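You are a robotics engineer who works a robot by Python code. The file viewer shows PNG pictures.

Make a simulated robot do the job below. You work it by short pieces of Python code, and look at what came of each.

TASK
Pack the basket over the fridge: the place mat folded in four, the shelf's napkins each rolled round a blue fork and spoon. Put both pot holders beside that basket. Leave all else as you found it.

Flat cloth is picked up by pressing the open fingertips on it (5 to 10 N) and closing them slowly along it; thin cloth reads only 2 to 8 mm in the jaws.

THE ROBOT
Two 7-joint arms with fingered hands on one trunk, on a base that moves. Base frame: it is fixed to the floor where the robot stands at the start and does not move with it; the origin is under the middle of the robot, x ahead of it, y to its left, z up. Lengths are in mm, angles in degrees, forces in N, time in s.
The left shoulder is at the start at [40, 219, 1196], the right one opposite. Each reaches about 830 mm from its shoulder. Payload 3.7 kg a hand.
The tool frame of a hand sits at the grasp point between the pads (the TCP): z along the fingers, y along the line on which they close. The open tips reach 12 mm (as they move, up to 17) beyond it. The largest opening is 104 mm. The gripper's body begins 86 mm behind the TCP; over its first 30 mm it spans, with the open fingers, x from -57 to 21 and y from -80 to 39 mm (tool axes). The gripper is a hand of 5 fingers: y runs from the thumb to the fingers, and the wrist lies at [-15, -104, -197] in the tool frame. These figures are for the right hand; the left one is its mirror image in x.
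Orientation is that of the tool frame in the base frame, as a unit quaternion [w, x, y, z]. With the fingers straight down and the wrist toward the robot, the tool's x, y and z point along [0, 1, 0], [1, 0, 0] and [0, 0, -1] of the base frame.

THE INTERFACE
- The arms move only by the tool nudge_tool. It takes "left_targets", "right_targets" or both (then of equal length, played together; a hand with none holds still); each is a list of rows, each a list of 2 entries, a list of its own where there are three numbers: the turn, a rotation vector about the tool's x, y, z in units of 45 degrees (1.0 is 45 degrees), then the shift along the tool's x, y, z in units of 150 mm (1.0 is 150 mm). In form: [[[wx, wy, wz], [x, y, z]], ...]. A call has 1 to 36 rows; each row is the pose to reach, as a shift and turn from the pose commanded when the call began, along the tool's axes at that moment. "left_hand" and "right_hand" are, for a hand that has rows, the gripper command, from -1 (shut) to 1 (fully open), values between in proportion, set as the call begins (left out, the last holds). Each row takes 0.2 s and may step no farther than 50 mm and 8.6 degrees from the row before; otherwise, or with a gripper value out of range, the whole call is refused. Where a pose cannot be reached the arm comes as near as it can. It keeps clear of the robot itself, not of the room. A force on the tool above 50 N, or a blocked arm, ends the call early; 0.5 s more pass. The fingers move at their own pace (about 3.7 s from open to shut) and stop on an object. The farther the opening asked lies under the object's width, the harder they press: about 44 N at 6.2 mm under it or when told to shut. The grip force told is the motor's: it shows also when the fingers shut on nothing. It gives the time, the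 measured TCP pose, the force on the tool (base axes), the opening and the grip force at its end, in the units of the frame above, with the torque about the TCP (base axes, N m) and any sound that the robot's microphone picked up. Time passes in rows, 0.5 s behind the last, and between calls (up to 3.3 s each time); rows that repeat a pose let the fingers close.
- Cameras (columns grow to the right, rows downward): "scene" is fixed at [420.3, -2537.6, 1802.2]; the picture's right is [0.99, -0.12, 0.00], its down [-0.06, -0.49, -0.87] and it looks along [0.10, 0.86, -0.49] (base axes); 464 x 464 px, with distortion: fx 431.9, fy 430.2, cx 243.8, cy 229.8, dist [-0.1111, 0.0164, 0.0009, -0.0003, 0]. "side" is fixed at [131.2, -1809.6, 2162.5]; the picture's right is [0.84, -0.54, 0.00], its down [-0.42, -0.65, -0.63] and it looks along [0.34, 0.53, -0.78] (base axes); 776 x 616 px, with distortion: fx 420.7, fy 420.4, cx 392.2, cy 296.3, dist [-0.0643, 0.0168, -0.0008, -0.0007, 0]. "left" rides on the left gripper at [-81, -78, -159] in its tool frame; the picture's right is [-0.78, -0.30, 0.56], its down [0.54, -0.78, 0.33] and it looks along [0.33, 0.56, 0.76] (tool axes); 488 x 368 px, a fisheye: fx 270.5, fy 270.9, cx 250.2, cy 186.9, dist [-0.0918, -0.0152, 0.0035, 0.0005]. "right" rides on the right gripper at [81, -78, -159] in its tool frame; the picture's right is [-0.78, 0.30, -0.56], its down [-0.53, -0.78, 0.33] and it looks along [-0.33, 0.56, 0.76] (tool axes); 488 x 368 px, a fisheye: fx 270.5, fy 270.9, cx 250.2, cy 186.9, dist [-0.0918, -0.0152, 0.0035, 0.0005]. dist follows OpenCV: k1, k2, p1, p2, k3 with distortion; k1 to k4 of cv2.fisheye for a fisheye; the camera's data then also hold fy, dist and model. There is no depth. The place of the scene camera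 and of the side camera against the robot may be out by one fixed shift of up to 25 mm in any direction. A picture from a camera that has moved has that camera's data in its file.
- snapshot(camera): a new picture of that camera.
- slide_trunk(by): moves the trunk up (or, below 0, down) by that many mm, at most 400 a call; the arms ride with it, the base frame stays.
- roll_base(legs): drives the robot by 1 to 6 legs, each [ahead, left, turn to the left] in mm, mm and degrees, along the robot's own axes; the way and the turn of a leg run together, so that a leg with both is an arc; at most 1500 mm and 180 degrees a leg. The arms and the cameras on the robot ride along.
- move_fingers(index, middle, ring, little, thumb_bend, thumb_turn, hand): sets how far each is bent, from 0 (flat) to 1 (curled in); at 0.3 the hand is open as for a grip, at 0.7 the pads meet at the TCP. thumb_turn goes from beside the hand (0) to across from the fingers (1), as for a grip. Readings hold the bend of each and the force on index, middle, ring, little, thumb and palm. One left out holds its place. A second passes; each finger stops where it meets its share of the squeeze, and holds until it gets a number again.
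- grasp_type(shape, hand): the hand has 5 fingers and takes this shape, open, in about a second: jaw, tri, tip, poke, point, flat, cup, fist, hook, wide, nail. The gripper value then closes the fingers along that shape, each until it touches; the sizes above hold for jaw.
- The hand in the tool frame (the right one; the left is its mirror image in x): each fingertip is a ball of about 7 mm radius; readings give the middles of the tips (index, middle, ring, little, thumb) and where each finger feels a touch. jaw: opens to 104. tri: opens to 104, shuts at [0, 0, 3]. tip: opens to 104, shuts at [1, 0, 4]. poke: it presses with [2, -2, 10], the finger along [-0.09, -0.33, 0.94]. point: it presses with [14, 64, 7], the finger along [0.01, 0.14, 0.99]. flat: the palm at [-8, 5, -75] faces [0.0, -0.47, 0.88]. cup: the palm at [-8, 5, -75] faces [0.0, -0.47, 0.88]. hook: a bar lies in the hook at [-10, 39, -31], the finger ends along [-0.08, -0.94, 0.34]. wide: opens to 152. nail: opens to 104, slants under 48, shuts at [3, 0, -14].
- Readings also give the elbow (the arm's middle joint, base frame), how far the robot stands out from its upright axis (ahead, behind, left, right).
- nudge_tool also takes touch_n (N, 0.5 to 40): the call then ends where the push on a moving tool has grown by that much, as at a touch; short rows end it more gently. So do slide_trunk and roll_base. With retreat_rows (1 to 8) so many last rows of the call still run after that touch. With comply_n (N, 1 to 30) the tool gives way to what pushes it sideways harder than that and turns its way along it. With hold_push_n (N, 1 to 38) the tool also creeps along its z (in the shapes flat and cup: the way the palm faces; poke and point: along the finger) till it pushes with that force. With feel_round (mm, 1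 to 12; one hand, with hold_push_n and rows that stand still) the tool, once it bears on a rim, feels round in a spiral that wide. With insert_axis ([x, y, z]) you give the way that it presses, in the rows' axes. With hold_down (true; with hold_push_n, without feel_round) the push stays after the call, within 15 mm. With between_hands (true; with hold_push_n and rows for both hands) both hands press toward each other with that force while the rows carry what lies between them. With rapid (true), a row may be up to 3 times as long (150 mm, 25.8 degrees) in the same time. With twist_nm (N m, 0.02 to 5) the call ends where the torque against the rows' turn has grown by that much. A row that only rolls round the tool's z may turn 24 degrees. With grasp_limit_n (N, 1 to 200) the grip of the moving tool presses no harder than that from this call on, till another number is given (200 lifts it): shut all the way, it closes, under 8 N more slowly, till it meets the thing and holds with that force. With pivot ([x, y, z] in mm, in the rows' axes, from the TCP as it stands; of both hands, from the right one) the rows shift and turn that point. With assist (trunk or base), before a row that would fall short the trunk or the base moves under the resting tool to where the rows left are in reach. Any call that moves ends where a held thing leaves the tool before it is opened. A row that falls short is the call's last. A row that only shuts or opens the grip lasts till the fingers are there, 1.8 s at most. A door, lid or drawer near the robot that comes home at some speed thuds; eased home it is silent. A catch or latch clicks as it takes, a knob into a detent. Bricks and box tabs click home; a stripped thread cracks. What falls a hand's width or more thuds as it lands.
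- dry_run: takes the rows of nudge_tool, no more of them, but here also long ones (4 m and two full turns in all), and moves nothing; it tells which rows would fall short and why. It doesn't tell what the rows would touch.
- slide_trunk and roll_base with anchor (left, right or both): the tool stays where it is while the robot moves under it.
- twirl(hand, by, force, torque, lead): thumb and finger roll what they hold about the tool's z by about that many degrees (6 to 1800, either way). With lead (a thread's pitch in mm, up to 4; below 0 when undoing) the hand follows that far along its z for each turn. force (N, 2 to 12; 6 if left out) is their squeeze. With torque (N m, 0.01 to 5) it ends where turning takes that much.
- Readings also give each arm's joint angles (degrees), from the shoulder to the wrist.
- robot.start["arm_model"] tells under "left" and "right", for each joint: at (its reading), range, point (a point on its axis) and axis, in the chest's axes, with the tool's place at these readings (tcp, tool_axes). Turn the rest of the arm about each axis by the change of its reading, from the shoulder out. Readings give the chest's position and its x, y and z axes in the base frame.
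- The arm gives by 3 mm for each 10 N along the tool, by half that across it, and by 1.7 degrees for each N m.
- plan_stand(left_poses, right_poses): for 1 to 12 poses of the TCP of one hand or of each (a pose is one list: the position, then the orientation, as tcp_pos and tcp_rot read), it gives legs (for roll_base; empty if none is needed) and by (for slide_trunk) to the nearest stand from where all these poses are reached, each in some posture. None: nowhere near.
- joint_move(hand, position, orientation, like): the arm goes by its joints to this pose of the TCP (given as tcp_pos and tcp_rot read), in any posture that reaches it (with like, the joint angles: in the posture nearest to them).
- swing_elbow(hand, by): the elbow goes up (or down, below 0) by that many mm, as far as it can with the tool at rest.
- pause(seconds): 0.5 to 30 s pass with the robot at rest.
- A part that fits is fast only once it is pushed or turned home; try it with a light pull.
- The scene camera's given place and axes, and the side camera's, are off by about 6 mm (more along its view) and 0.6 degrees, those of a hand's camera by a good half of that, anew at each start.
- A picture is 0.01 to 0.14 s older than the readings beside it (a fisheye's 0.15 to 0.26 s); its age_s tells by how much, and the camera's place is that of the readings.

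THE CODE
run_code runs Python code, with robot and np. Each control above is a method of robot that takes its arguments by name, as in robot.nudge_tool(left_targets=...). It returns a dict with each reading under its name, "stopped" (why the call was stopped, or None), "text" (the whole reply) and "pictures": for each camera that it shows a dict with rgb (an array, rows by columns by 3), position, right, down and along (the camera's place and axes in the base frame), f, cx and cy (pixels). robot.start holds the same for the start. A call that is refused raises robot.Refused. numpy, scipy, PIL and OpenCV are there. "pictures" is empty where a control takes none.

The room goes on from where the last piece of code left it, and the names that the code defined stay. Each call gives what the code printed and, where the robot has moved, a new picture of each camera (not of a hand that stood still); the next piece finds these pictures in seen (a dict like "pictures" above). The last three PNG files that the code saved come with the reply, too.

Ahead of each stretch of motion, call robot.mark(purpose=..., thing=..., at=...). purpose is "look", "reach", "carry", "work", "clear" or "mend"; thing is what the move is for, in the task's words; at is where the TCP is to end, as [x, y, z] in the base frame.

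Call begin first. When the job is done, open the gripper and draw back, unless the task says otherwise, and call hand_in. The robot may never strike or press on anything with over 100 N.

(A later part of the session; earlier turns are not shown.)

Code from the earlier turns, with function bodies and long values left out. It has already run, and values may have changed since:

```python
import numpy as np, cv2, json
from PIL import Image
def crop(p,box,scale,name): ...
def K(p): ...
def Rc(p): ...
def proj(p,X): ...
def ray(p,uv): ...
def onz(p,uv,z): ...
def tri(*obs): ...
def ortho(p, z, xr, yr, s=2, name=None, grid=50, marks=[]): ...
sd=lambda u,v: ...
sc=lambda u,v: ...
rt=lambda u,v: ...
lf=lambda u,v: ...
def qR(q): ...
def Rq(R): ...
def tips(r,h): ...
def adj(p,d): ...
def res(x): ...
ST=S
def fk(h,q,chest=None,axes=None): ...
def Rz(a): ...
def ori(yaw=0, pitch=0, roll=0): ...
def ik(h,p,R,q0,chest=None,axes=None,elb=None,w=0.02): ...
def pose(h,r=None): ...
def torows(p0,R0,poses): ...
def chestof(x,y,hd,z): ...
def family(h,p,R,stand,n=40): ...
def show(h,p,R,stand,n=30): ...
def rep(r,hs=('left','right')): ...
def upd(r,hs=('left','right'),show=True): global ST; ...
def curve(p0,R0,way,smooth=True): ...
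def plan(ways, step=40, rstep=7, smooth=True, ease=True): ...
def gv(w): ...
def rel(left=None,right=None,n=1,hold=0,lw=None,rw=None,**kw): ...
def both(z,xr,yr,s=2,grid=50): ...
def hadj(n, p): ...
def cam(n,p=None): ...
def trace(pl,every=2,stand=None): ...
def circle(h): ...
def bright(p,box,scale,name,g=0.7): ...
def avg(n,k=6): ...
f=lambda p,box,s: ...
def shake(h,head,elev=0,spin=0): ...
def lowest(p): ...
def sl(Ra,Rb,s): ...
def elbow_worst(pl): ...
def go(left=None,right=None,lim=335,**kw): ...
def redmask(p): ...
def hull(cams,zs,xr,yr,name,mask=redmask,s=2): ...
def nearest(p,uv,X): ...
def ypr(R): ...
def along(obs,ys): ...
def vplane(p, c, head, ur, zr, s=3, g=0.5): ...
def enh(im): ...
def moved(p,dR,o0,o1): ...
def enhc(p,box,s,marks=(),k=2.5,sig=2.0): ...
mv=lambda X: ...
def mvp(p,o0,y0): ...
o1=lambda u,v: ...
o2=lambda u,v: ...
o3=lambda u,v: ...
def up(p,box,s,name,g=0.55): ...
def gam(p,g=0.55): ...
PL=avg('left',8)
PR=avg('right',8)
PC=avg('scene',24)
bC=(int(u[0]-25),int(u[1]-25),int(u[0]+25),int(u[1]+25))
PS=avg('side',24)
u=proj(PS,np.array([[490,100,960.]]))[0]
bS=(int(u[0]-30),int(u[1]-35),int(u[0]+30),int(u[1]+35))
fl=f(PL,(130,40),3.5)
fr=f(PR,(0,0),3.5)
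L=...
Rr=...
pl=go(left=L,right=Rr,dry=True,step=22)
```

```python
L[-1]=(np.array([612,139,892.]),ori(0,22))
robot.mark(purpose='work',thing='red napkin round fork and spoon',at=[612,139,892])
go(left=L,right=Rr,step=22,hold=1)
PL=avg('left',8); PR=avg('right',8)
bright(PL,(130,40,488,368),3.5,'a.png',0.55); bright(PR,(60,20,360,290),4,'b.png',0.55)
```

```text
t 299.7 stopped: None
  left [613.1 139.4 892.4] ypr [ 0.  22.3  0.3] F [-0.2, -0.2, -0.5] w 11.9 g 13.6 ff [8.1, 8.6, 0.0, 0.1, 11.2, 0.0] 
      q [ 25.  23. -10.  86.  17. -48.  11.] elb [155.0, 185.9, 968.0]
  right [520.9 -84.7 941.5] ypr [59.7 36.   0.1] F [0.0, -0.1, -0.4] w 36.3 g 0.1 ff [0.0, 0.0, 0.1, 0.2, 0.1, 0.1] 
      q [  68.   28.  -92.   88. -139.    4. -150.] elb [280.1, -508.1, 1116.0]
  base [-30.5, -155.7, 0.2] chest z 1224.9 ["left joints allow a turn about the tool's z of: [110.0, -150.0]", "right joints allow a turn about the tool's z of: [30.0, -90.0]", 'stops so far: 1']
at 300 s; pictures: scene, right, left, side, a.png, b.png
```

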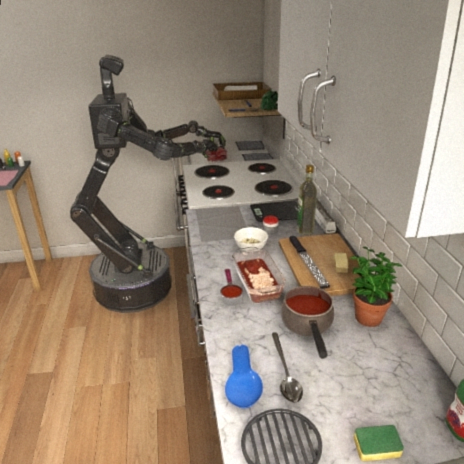

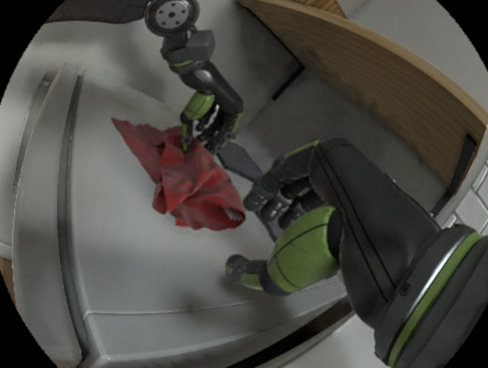

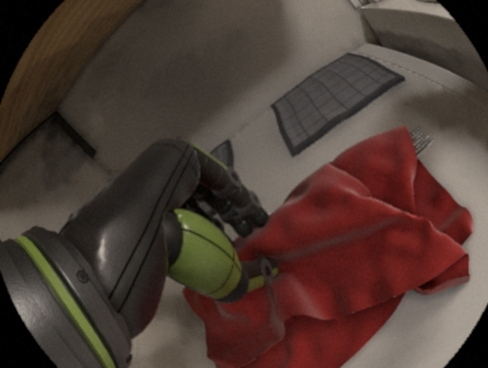

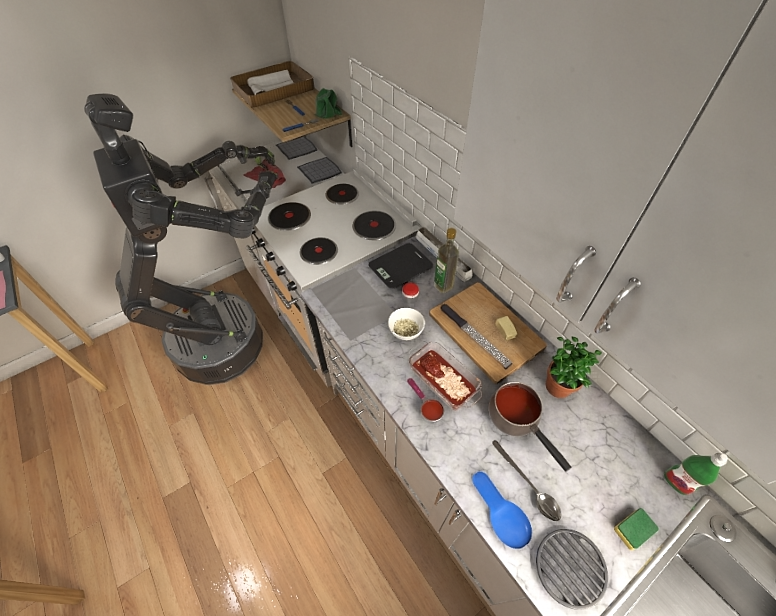

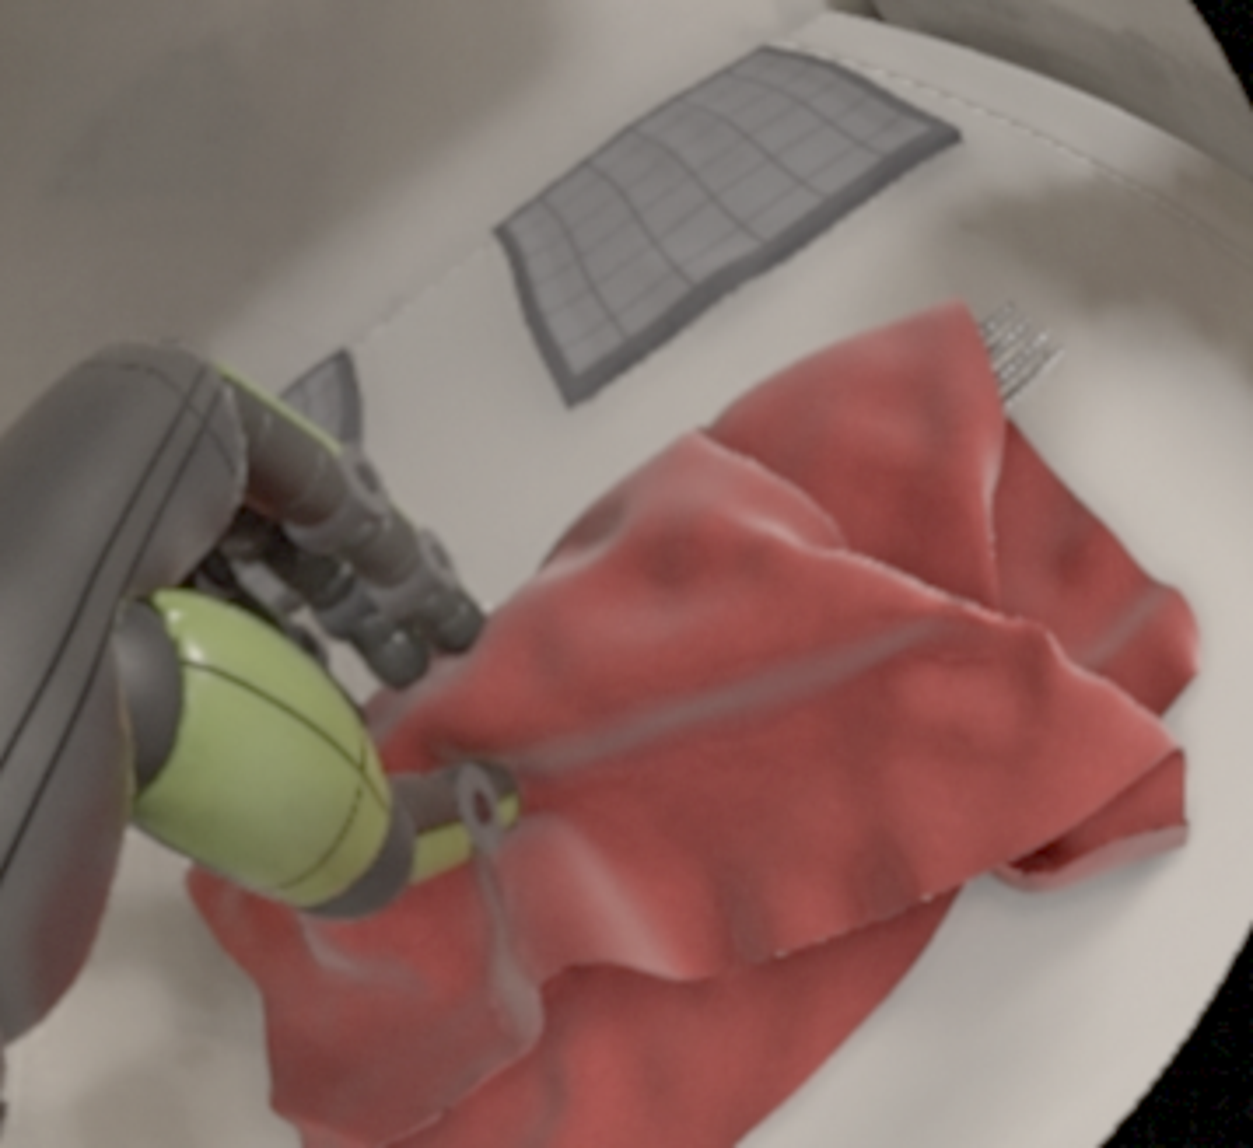

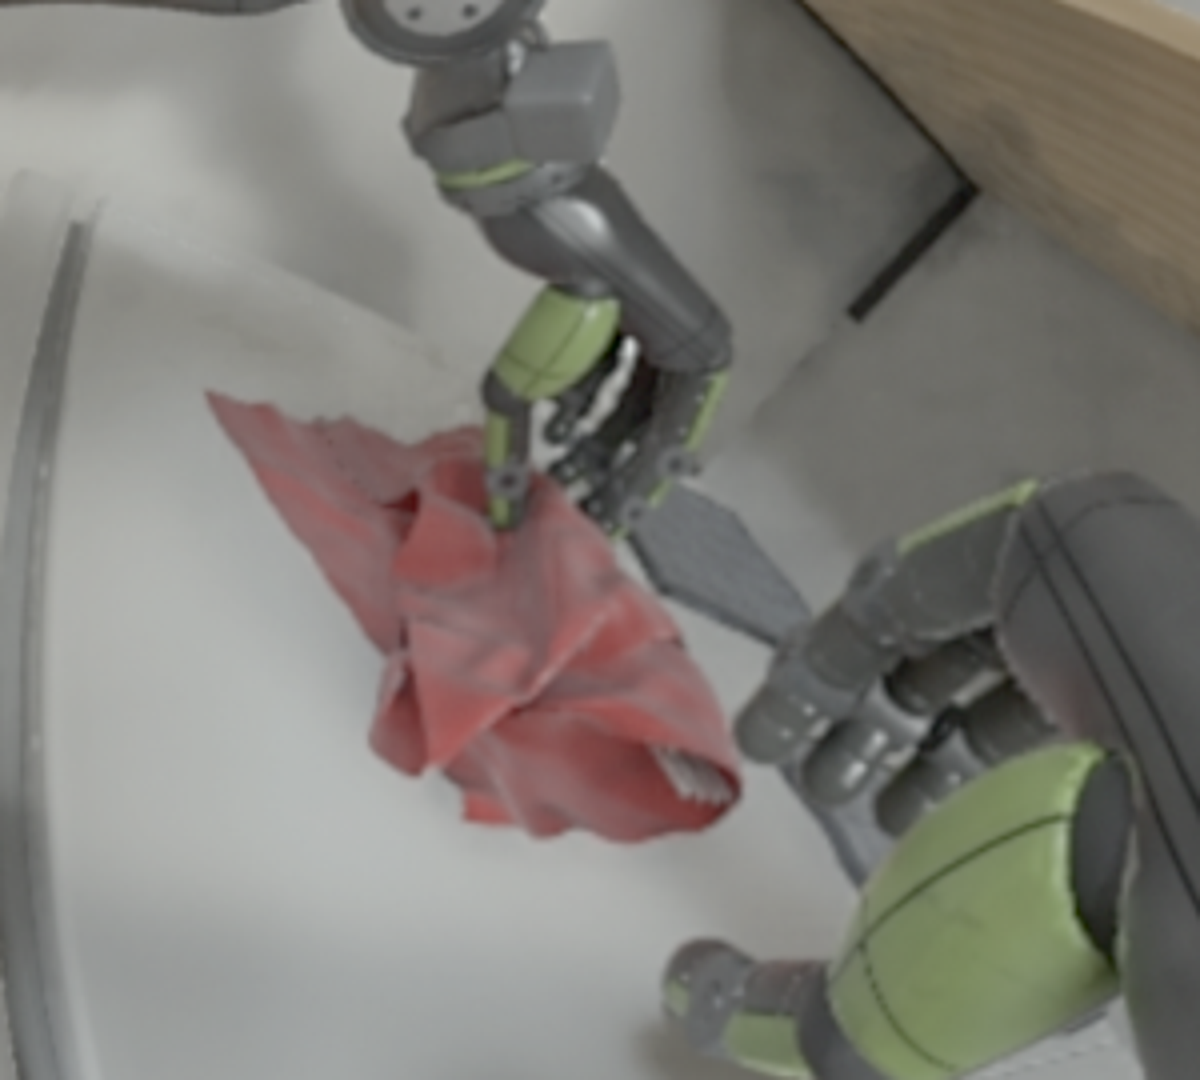

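```python
ortho(gam(PL),858,(430,700),(-60,300),3,'a.png'); ortho(gam(PR),855,(430,700),(-60,300),3,'b.png');
fl=f(PL,(130,40),3.5); fr=f(PR,(60,20),4)
print('tines',tri(fl(1035,325),fr(705,797)),'O',tri(fl(1183,748),fr(425,770)),'bulge',tri(fl(540,1000),fr(398,570)),'far R',tri(fl(965,305),fr(740,775)))
```

```text
tines (array([605.6,  -3.8, 891.1]), [1.1, 1.1]) O (array([529.2,  15.4, 862.6]), [0.8, 0.8]) bulge (array([562.8, 149.9, 845.7]), [4.6, 4.6]) far R (array([620.8,   4.5, 895.2]), [3.1, 3.1])
at 300 s; pictures: a.png, b.png
```

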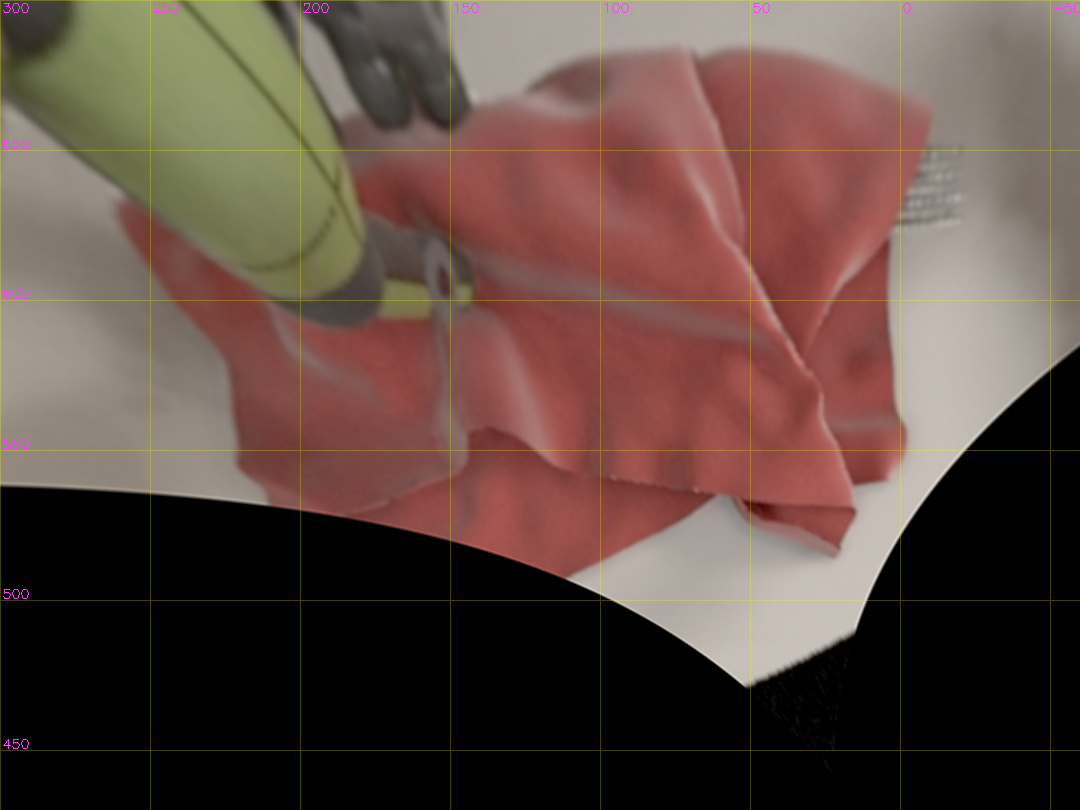

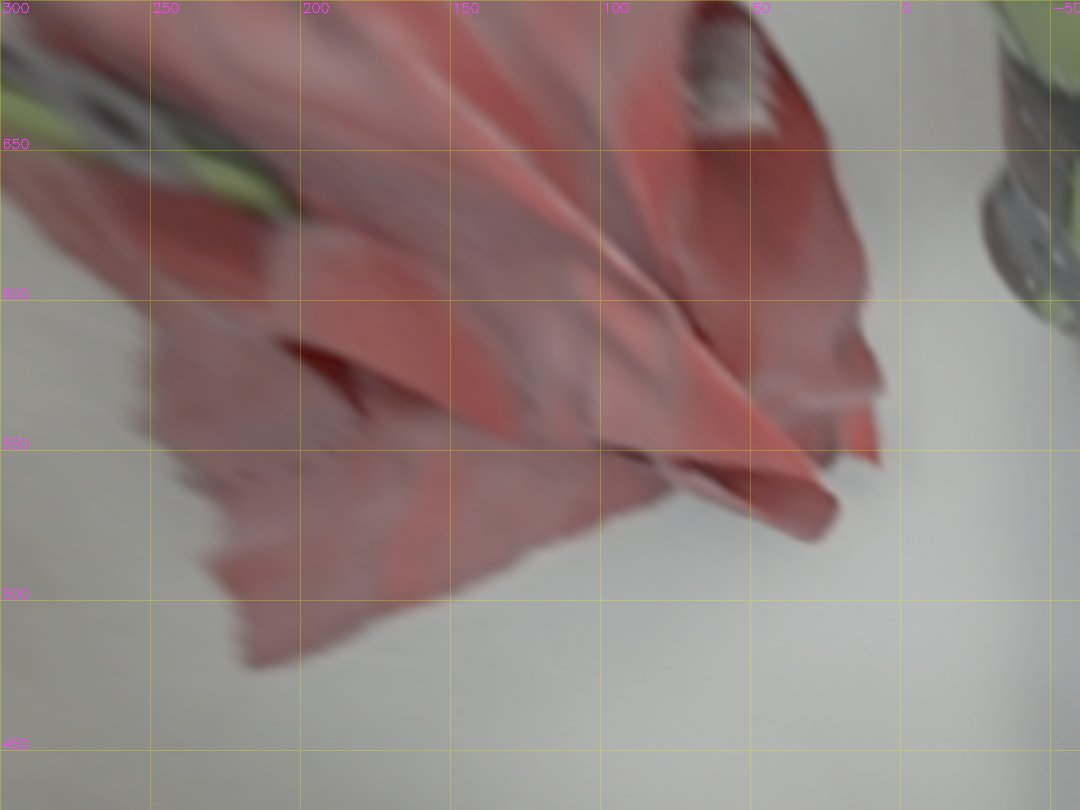

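```python
W=[(632,950,36),(650,1032,48),(592,988,48),(535,920,46),(482,892,38),(445,886,16)]
L=[(np.array([x,139,z],float),ori(0,p)) for x,z,p in W]
pl=go(left=L,dry=True,step=22); trace(pl,3); print(elbow_worst(pl))
pts=np.array([[0,41,-116],[0,41,-86],[0,55,-55],[15,-104,-197],[-81,-78,-159],[0,10,-150]],float)
print(max((p+pts@R.T)[:,2].max() for p,R in pl['left']))
p,R=L[1]; print((p+pts@R.T).round())
```

```text
21 rows: every row is in reach
l [617. 139. 903.] [ 25.  23. -10.  87.  16. -46.  11.] 0.0 E [156. 185. 967.] W [ 439.  153. 1038.]
l [636. 139. 966.] [ 24.  22.  -7.  90.  13. -37.  12.] 0.0 E [155. 182. 965.] W [ 432.  154. 1057.]
l [ 650.  139. 1030.] [ 27.  22.  -6.  93.  12. -35.  12.] 0.0 E [167. 180. 971.] W [ 434.  154. 1090.]
l [601. 139. 996.] [ 15.  21.  -2. 101.  10. -30.  13.] 0.0 E [111. 179. 945.] W [ 384.  154. 1050.]
l [559. 139. 946.] [  5.  20.  -0. 105.   8. -25.  13.] 0.0 E [ 60. 175. 930.] W [ 343.  154. 1004.]
l [509. 139. 903.] [ -5.  20.   1. 109.   8. -25.  13.] 0.0 E [ 11. 176. 927.] W [299. 154. 980.]
l [460. 139. 888.] [ -7.  25.   1. 118.  13. -47.  15.] 0.0 E [ -0. 201. 938.] W [ 278.  154. 1018.]
l [445. 139. 886.] [ -3.  28.   0. 120.  18. -62.  16.] 0.0 E [ 22. 216. 946.] W [ 290.  154. 1047.]
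226.7540831798735
1140.1791002900138
[[ 591.  139. 1140.]
 [ 614.  139. 1120.]
 [ 646.  139. 1110.]
 [ 434.  154. 1087.]
 [ 480.   58. 1080.]
 [ 545.  139. 1140.]]
at 300 s; pictures: scene, side
```

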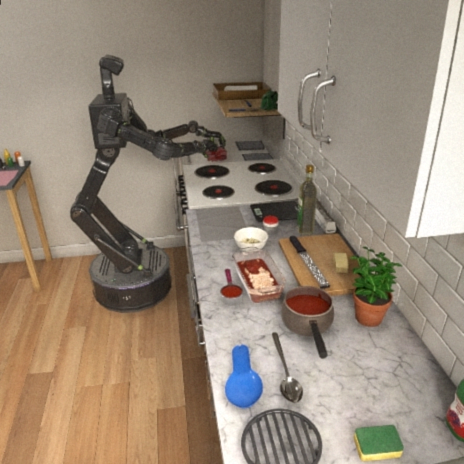

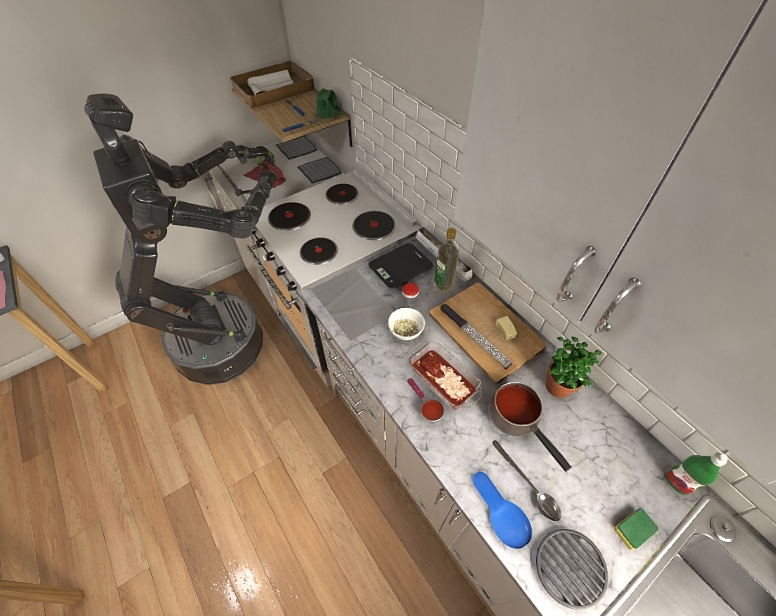

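```python
robot.mark(purpose='work',thing='red napkin round fork and spoon',at=[445,139,886])
go(left=L,step=22,hold=1)
PL=avg('left',8); PR=avg('right',8)
bright(PL,(130,40,488,368),3.5,'a.png',0.55); bright(PR,(20,60,320,300),4,'b.png',0.55)
```

```text
t 304.6 stopped: None
  left [444.3 139.8 886.4] ypr [-0.3 15.8 -0.4] F [-0.2, 0.0, -0.3] w 11.9 g 14.6 ff [8.2, 8.7, 0.0, 0.1, 12.3, 0.0] 
      q [ -3.  30.   0. 120.  19. -62.  16.] elb [20.1, 221.1, 949.1]
  base [-30.5, -155.7, 0.2] chest z 1224.8 ["left joints allow a turn about the tool's z of: [220.0, -70.0]", 'stops so far: 1']
at 305 s; pictures: scene, left, side, a.png, b.png
```

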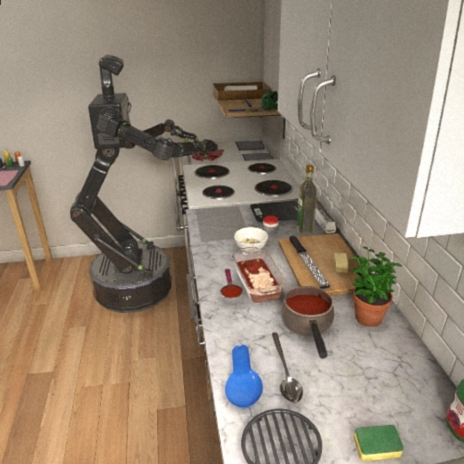

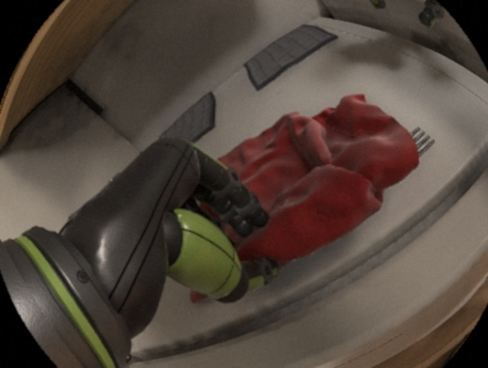

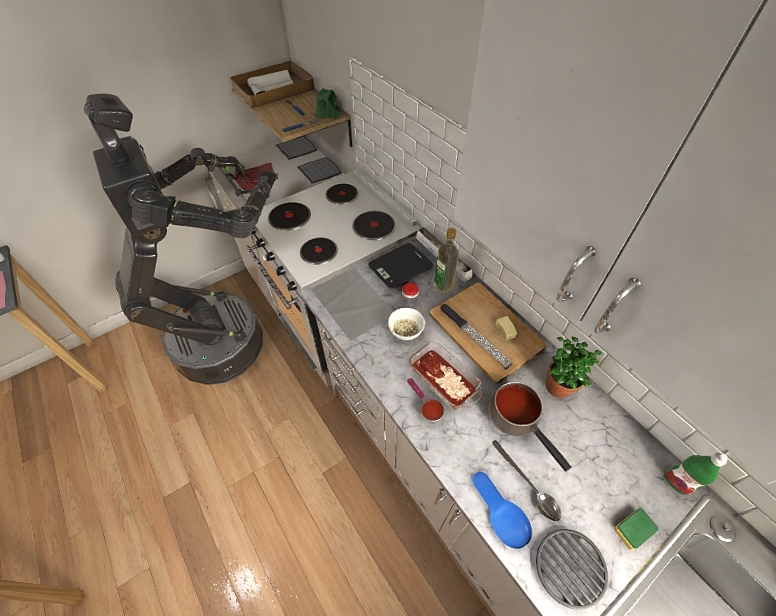

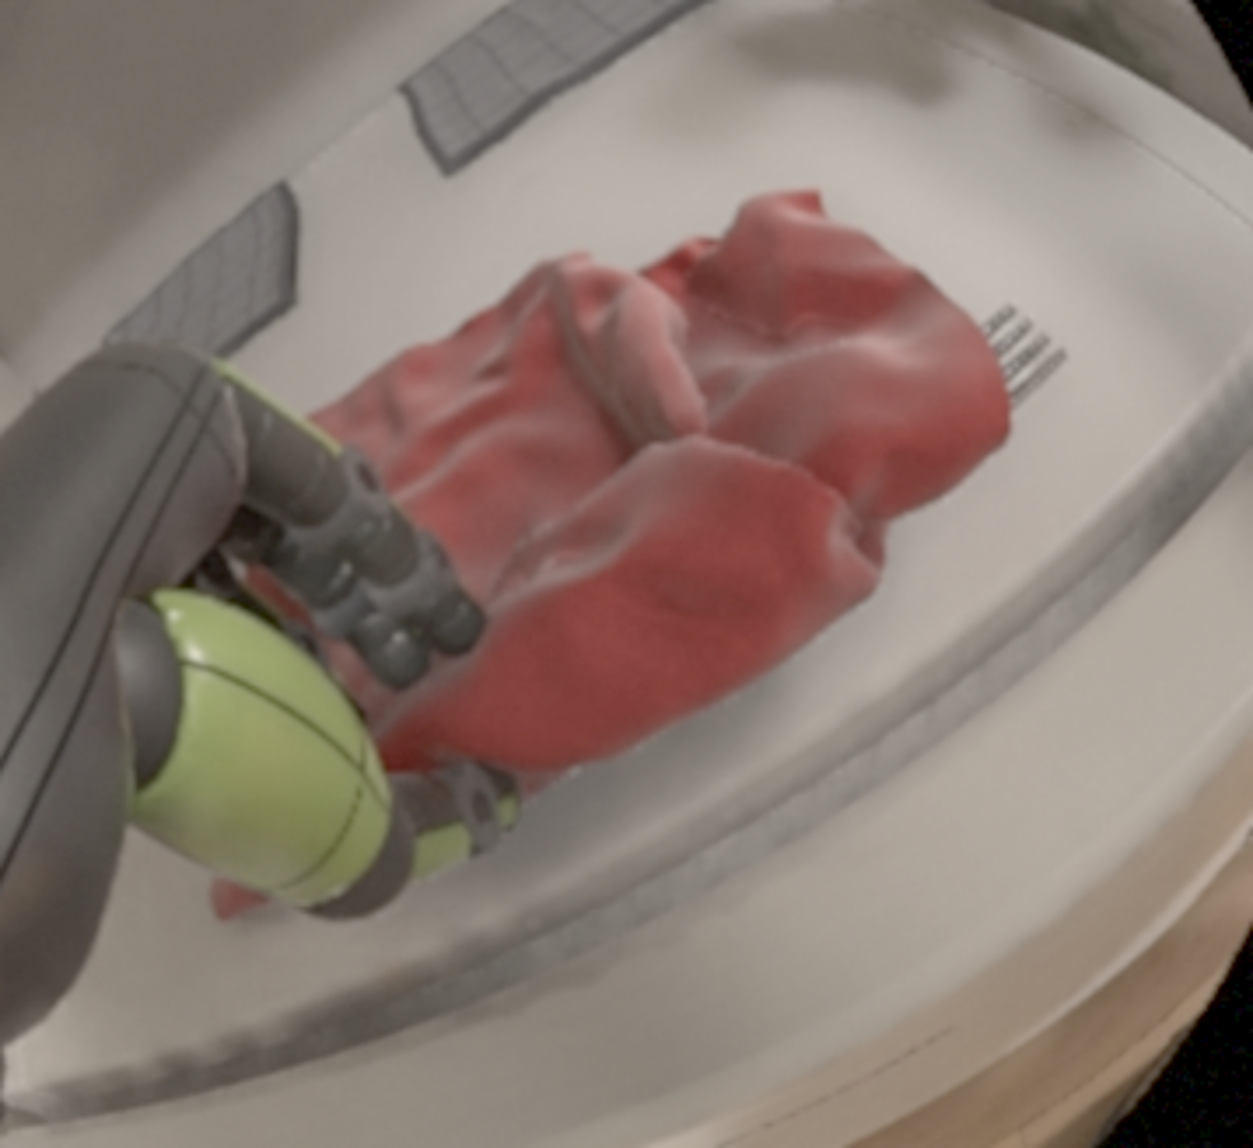

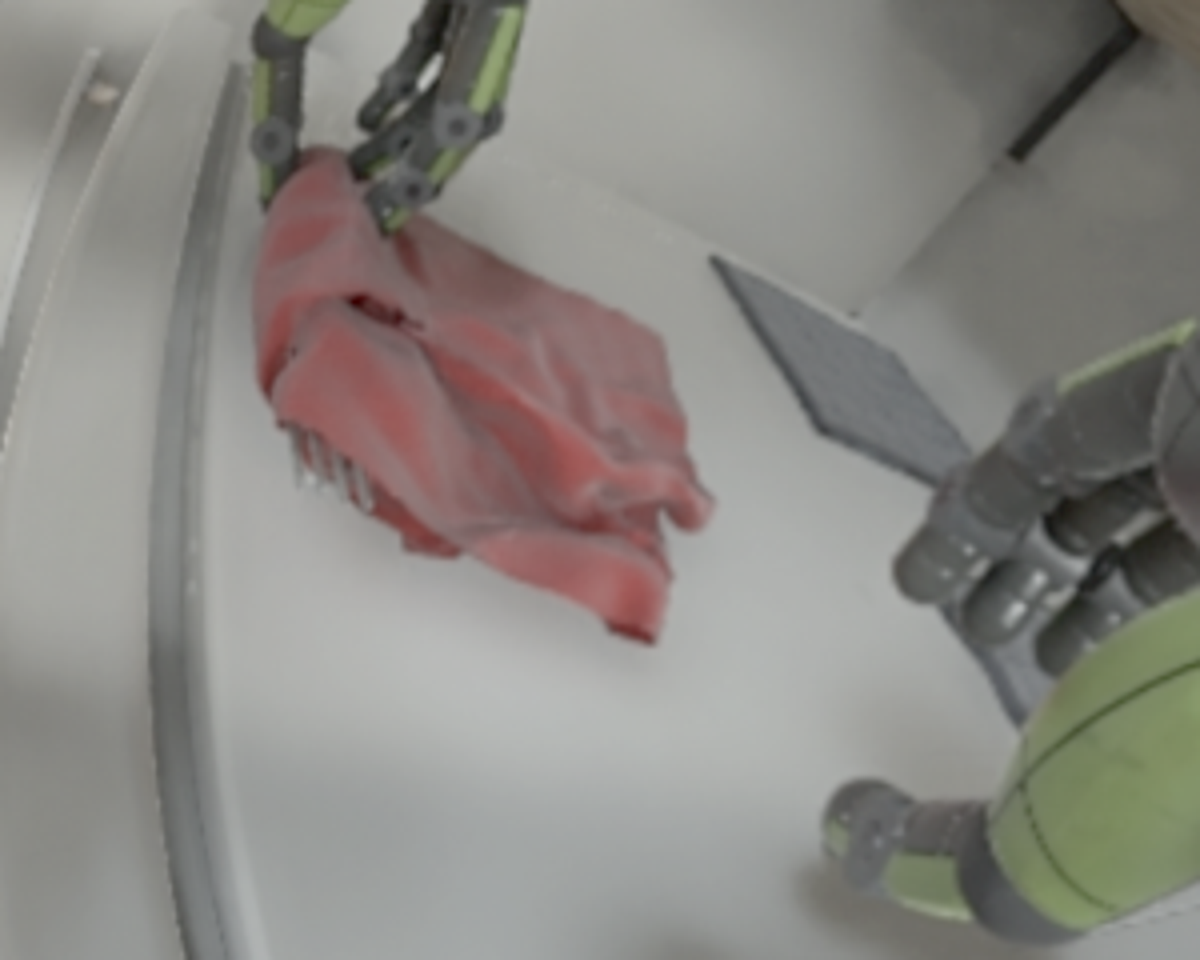

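```python
ortho(gam(PL),856,(380,680),(-60,300),3,'a.png'); ortho(gam(PR),855,(380,680),(-60,300),3,'b.png');
fl=f(PL,(130,40),3.5); fr=f(PR,(20,60),4)
print('tines',tri(fl(1040,330),fr(330,495)),'A',tri(fl(820,192),fr(655,642)),'pleat end',tri(fl(575,255),fr(712,505)),'P',onz(*fr(662,335),852),'O',onz(*fr(430,555),852))
```

```text
tines (array([435.9,  -2.7, 888.4]), [3.0, 3.0]) A (array([541.3,  -0.1, 867.5]), [3.5, 3.5]) pleat end (array([590.5,  71.7, 868.8]), [5.8, 5.8]) P [652.6 248.8 852. ] O [488.5  35.3 852. ]
at 305 s; pictures: a.png, b.png
```

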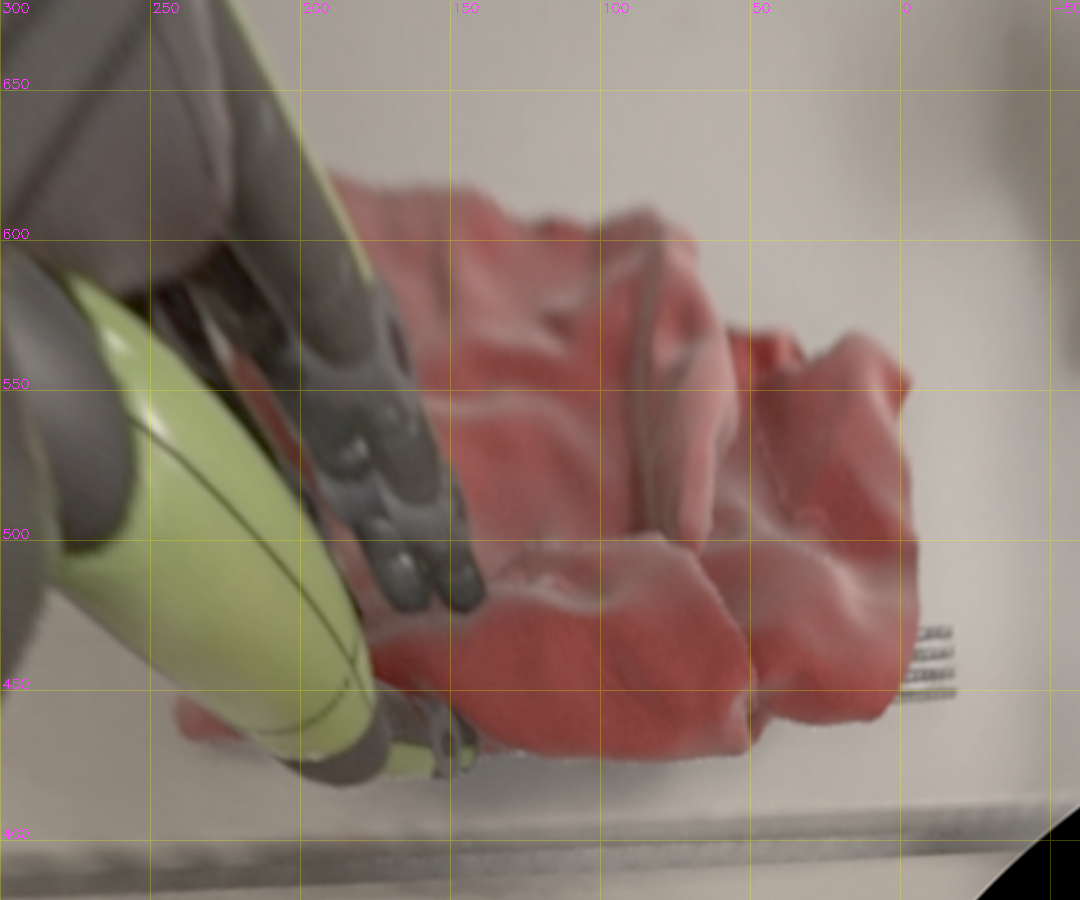

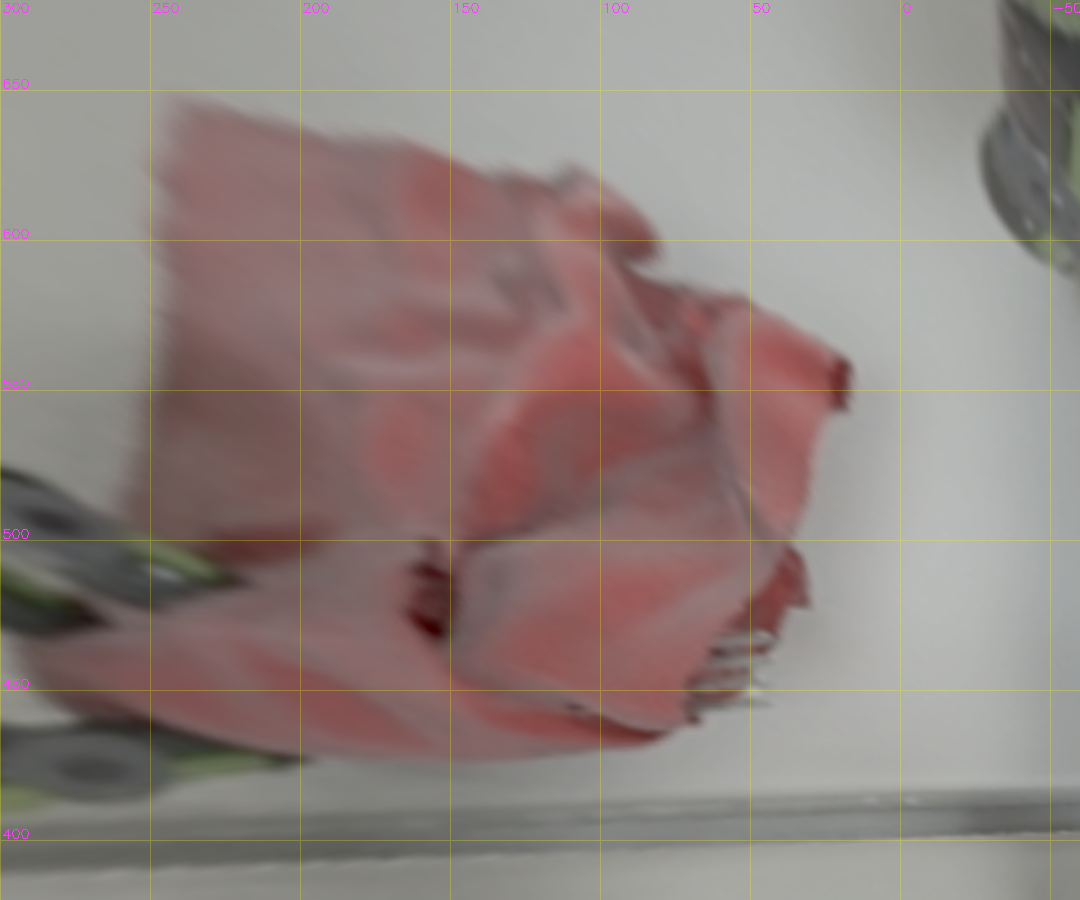

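```python
R=ori(20,0)
Rr=[(np.array([528,-25,925.]),ori(35,14)),(np.array([530,23,890.]),R)]
pl=go(right=Rr,dry=True,step=25); trace(pl,2)
robot.mark(purpose='reach',thing='red napkin far corner',at=[530,23,863])
go(right=Rr,step=25,rw=36)
rel(right=(0,0,-32),n=4,touch_n=3)
```

```text
9 rows: every row is in reach
r [522. -79. 941.] [  66.   27.  -89.   88. -141.   10. -148.] 0.0 E [ 281. -499. 1108.] W [ 429. -253. 1047.]
r [525. -57. 936.] [  64.   20.  -83.   88. -149.   32. -139.] 0.0 E [ 289. -462. 1093.] W [ 418. -199. 1071.]
r [528. -31. 927.] [  65.   10.  -82.   83. -151.   48. -132.] 0.0 E [ 302. -408. 1096.] W [ 414. -137. 1088.]
r [529.  -2. 911.] [  67.   -2.  -82.   70. -148.   59. -128.] 0.0 E [ 305. -343. 1103.] W [ 424.  -75. 1094.]
r [530.  23. 890.] [  67.  -13.  -81.   53. -145.   62. -128.] 0.0 E [ 296. -283. 1109.] W [ 437.  -27. 1087.]
t 306.9 stopped: None
  right [529.5  22.4 890.4] ypr [20.1 -0.  -0.2] F [0.1, 0.1, -0.3] w 36.3 g 0.1 ff [0.1, 0.0, 0.0, 0.0, 0.1, 0.0] 
      q [  70.  -12.  -86.   54. -141.   61. -124.] elb [301.9, -288.9, 1122.0]
  base [-30.5, -155.7, 0.2] chest z 1224.7 ["right joints allow a turn about the tool's z of: [20.0, -30.0]", 'stops so far: 1']
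t 308.8 stopped: stopped in row 4 (right hand): the force on the tool changed by as much as was asked; the commanded pose now lies on the row's line, as far along as the tool got
  right [529.8  24.1 863.2] ypr [20.1  0.1 -0.1] F [0.2, -0.2, 1.4] w 36.3 g 0.0 ff [0.0, 0.0, 0.1, 0.1, 0.1, 0.0] 
      q [  69.  -13.  -91.   51. -139.   56. -123.] elb [297.8, -281.9, 1118.0]
  base [-30.5, -155.7, 0.2] chest z 1224.5 ["right joints allow a turn about the tool's z of: [20.0, -30.0]", 'stops so far: 1', "stopped in row 4 (right hand): the force on the tool changed by as much as was asked; the commanded pose now lies on the row's line, as far along as the tool got"]
at 309 s; pictures: scene, right, side
```

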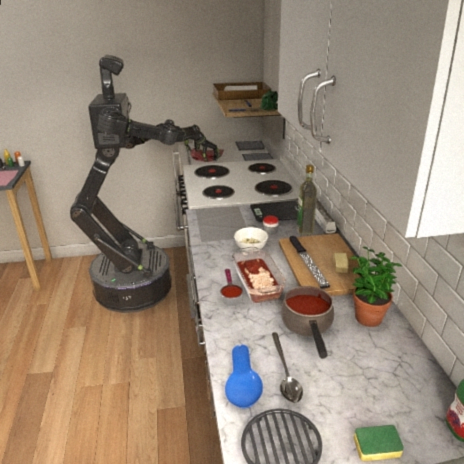

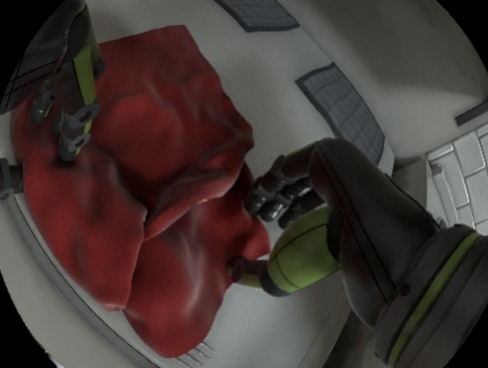

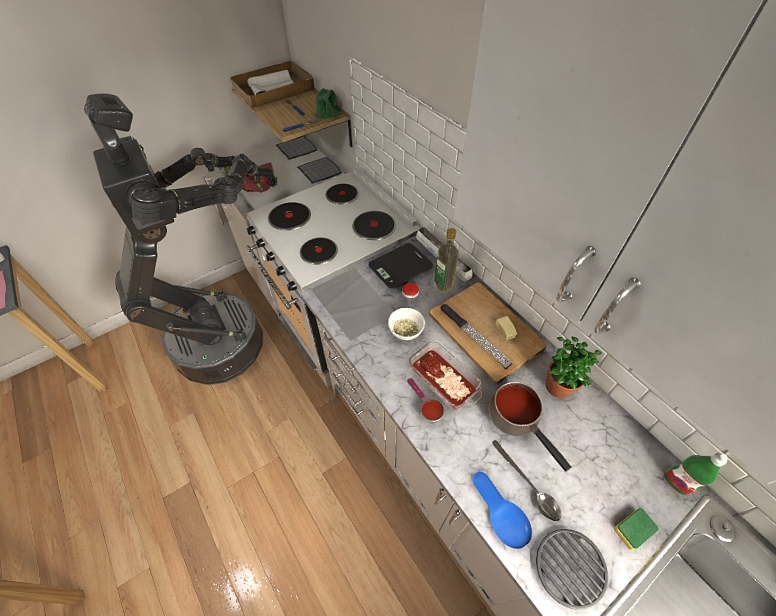

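```python
rel(right=(0,0,0),hold=7,hold_push_n=6,rw=0)
Rr=[(np.array([545,14,876.]),ori(20,6)),(np.array([598,-20,876.]),ori(18,20))]
pl=go(right=Rr,dry=True,step=14)
robot.mark(purpose='work',thing='red napkin',at=[598,-20,876])
if ST['right_grasp_force']>20: go(right=Rr,step=14,hold=1)
PL=avg('left',8); PR=avg('right',8)
ortho(gam(PL),856,(380,680),(-80,300),3,'a.png'); ortho(gam(PR),855,(380,680),(-80,300),3,'b.png');
```

```text
t 312.4 stopped: None
  right [529.4  24.7 863.1] ypr [20.2  0.1 -0.1] F [-1.5, -0.2, 5.4] w 0.0 g 44.6 ff [0.1, 4.4, 0.0, 0.0, 0.0, 0.1] 
      q [  69.  -14.  -91.   50. -139.   56. -123.] elb [298.1, -280.0, 1117.9]
  base [-30.5, -155.7, 0.2] chest z 1224.4 ["right joints allow a turn about the tool's z of: [20.0, -30.0]", 'stops so far: 1']
8 rows: every row is in reach
t 314.5 stopped: None
  right [598.3 -20.6 872.7] ypr [18.  20.   0.3] F [-1.2, 1.0, -0.2] w 0.0 g 44.3 ff [0.0, 0.0, 0.0, 0.0, 0.0, 0.0] 
      q [  70.   -4.  -98.   58. -164.   45.  -99.] elb [308.0, -333.9, 1111.0]
  base [-30.5, -155.7, 0.2] chest z 1224.0 ["right joints allow a turn about the tool's z of: [40.0, -30.0]", 'stops so far: 1']
at 315 s; pictures: scene, right, side, a.png, b.png
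```

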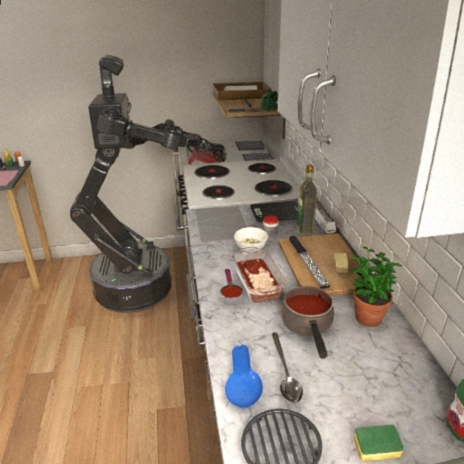

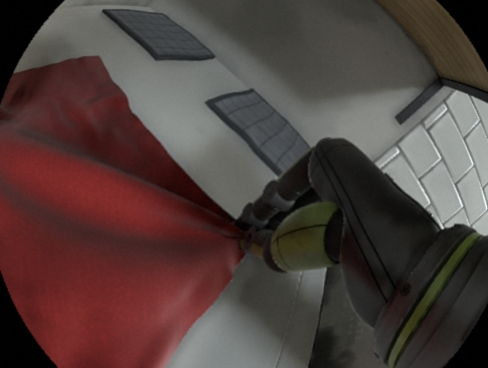

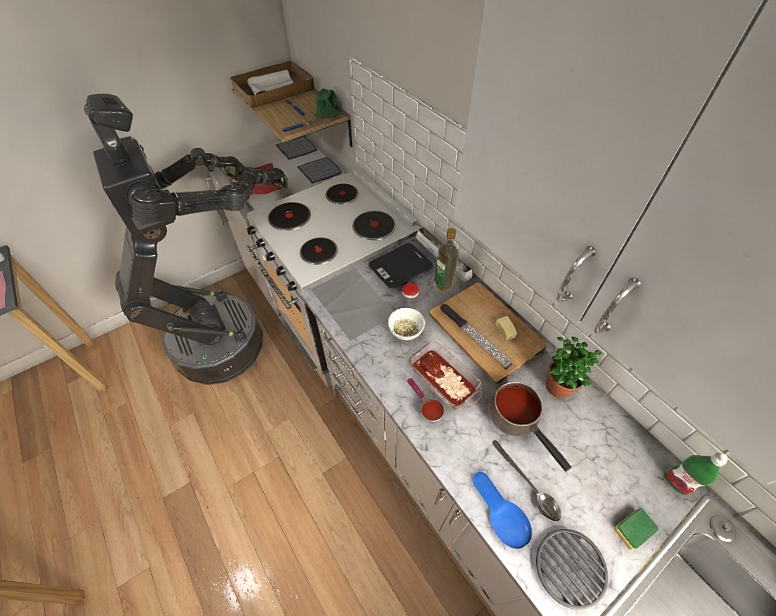

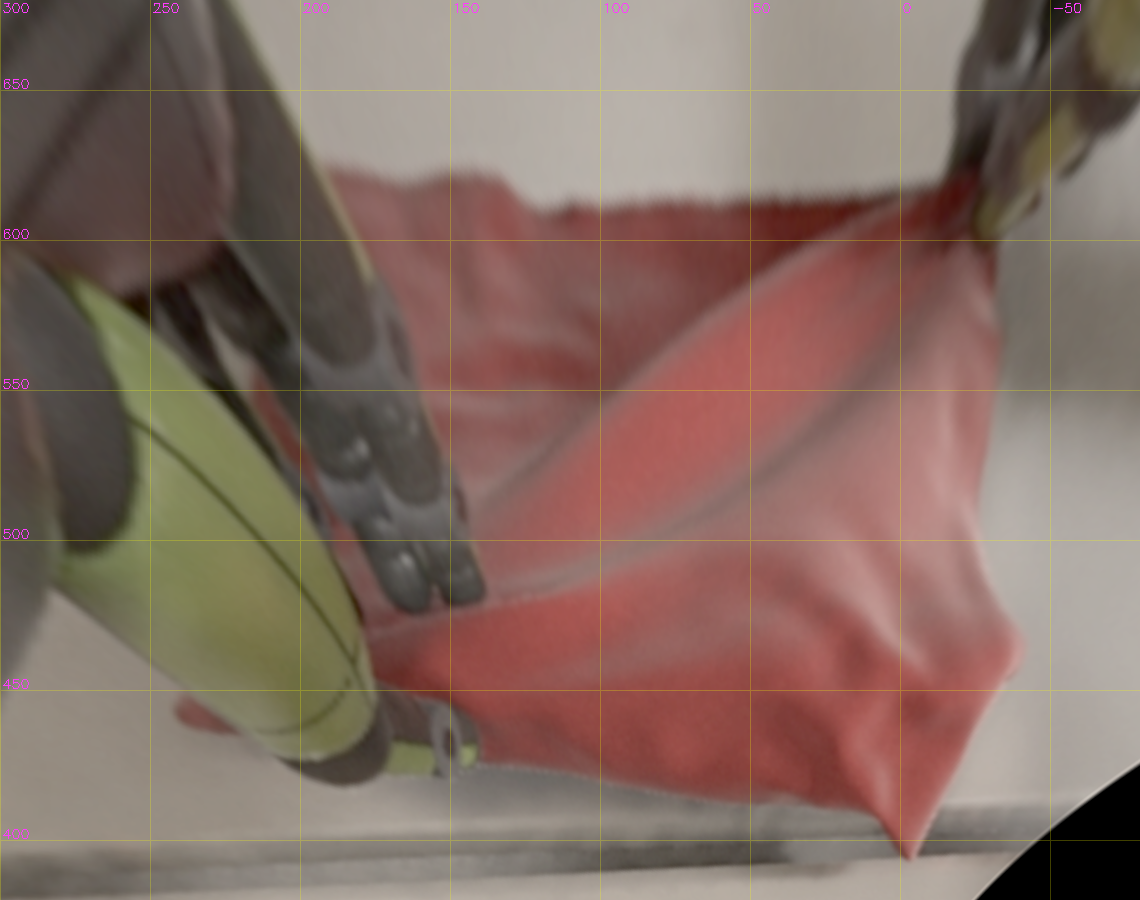

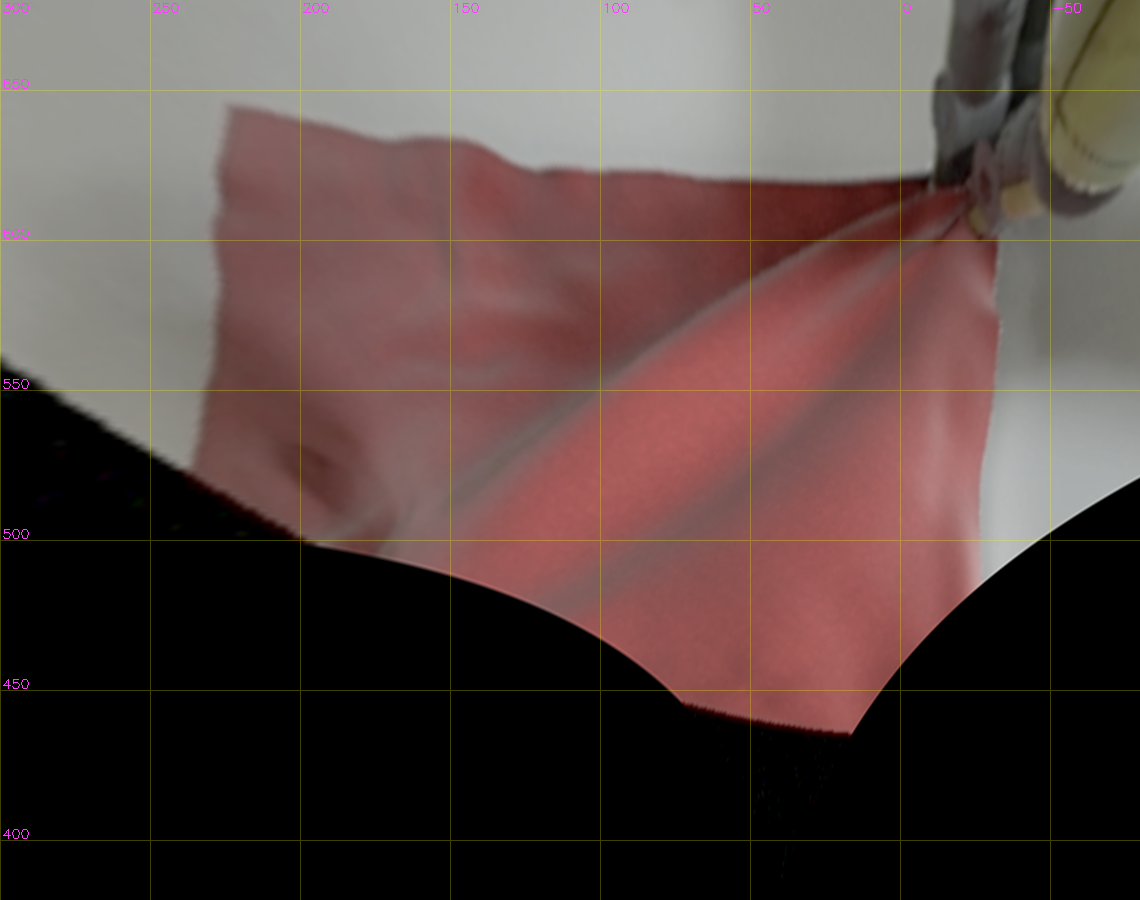

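```python
p,R=pose('right')
robot.mark(purpose='clear',thing='red napkin',at=[515,-90,940])
rel(right=(0,-2,3),n=3,hold=0,rw=36)
p,R=pose('right')
go(right=[(p+[-4,-14,22],R),(np.array([520,-88,940.]),ori(52,32))],step=28)
robot.mark(purpose='work',thing='red napkin round fork and spoon',at=[444,140,872])
rel(left=(0,0,-20),n=4,touch_n=2)
PL=avg('left',8); PR=avg('right',8)
bright(PL,(130,40,488,368),3.5,'a.png',0.55); bright(PR,(20,60,320,300),4,'b.png',0.55)
```

```text
t 315.6 stopped: None
  right [598.9 -23.3 876.2] ypr [17.9 20.1  0.2] F [0.4, -0.1, 0.0] w 37.0 g 0.1 ff [0.0, 0.1, 0.0, 0.0, 0.0, 0.1] 
      q [  70.   -3.  -98.   59. -164.   46.  -99.] elb [309.0, -337.2, 1113.0]
  base [-30.5, -155.7, 0.2] chest z 1224.0 ["right joints allow a turn about the tool's z of: [40.0, -30.0]", 'stops so far: 1']
t 317.5 stopped: None
  right [581.9 -57.7 917.8] ypr [27.9 23.4  0.8] F [-0.1, 0.1, -0.4] w 35.1 g 0.1 ff [0.0, 0.1, 0.1, 0.1, 0.0, 0.0] 
      q [  80.    9. -107.   77. -164.   39.  -93.] elb [322.9, -407.1, 1162.1]
  base [-30.5, -155.7, 0.2] chest z 1224.3 ['right hand out of reach, approached as far as the arm can: row 4 (row 4: joint 5 at its end (1 is at the shoulder); short by 10.0 mm and 4.0 degrees)', "right joints allow a turn about the tool's z of: [100.0, -80.0]", 'stops so far: 1']
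t 319.1 stopped: stopped in row 4 (left hand): the force on the tool changed by as much as was asked; the commanded pose now lies on the row's line, as far along as the tool got
  left [445.1 140.3 871.9] ypr [-0.4 16.1 -0.4] F [0.2, -0.3, 4.8] w 8.0 g 13.8 ff [0.0, 9.8, 0.1, 0.1, 6.2, 0.0] 
      q [ -4.  29.  -0. 119.  18. -59.  16.] elb [15.0, 217.0, 946.0]
  base [-30.5, -155.7, 0.2] chest z 1224.2 ["left joints allow a turn about the tool's z of: [220.0, -70.0]", 'stops so far: 1', "stopped in row 4 (left hand): the force on the tool changed by as much as was asked; the commanded pose now lies on the row's line, as far along as the tool got"]
at 320 s; pictures: scene, right, left, side, a.png, b.png
```

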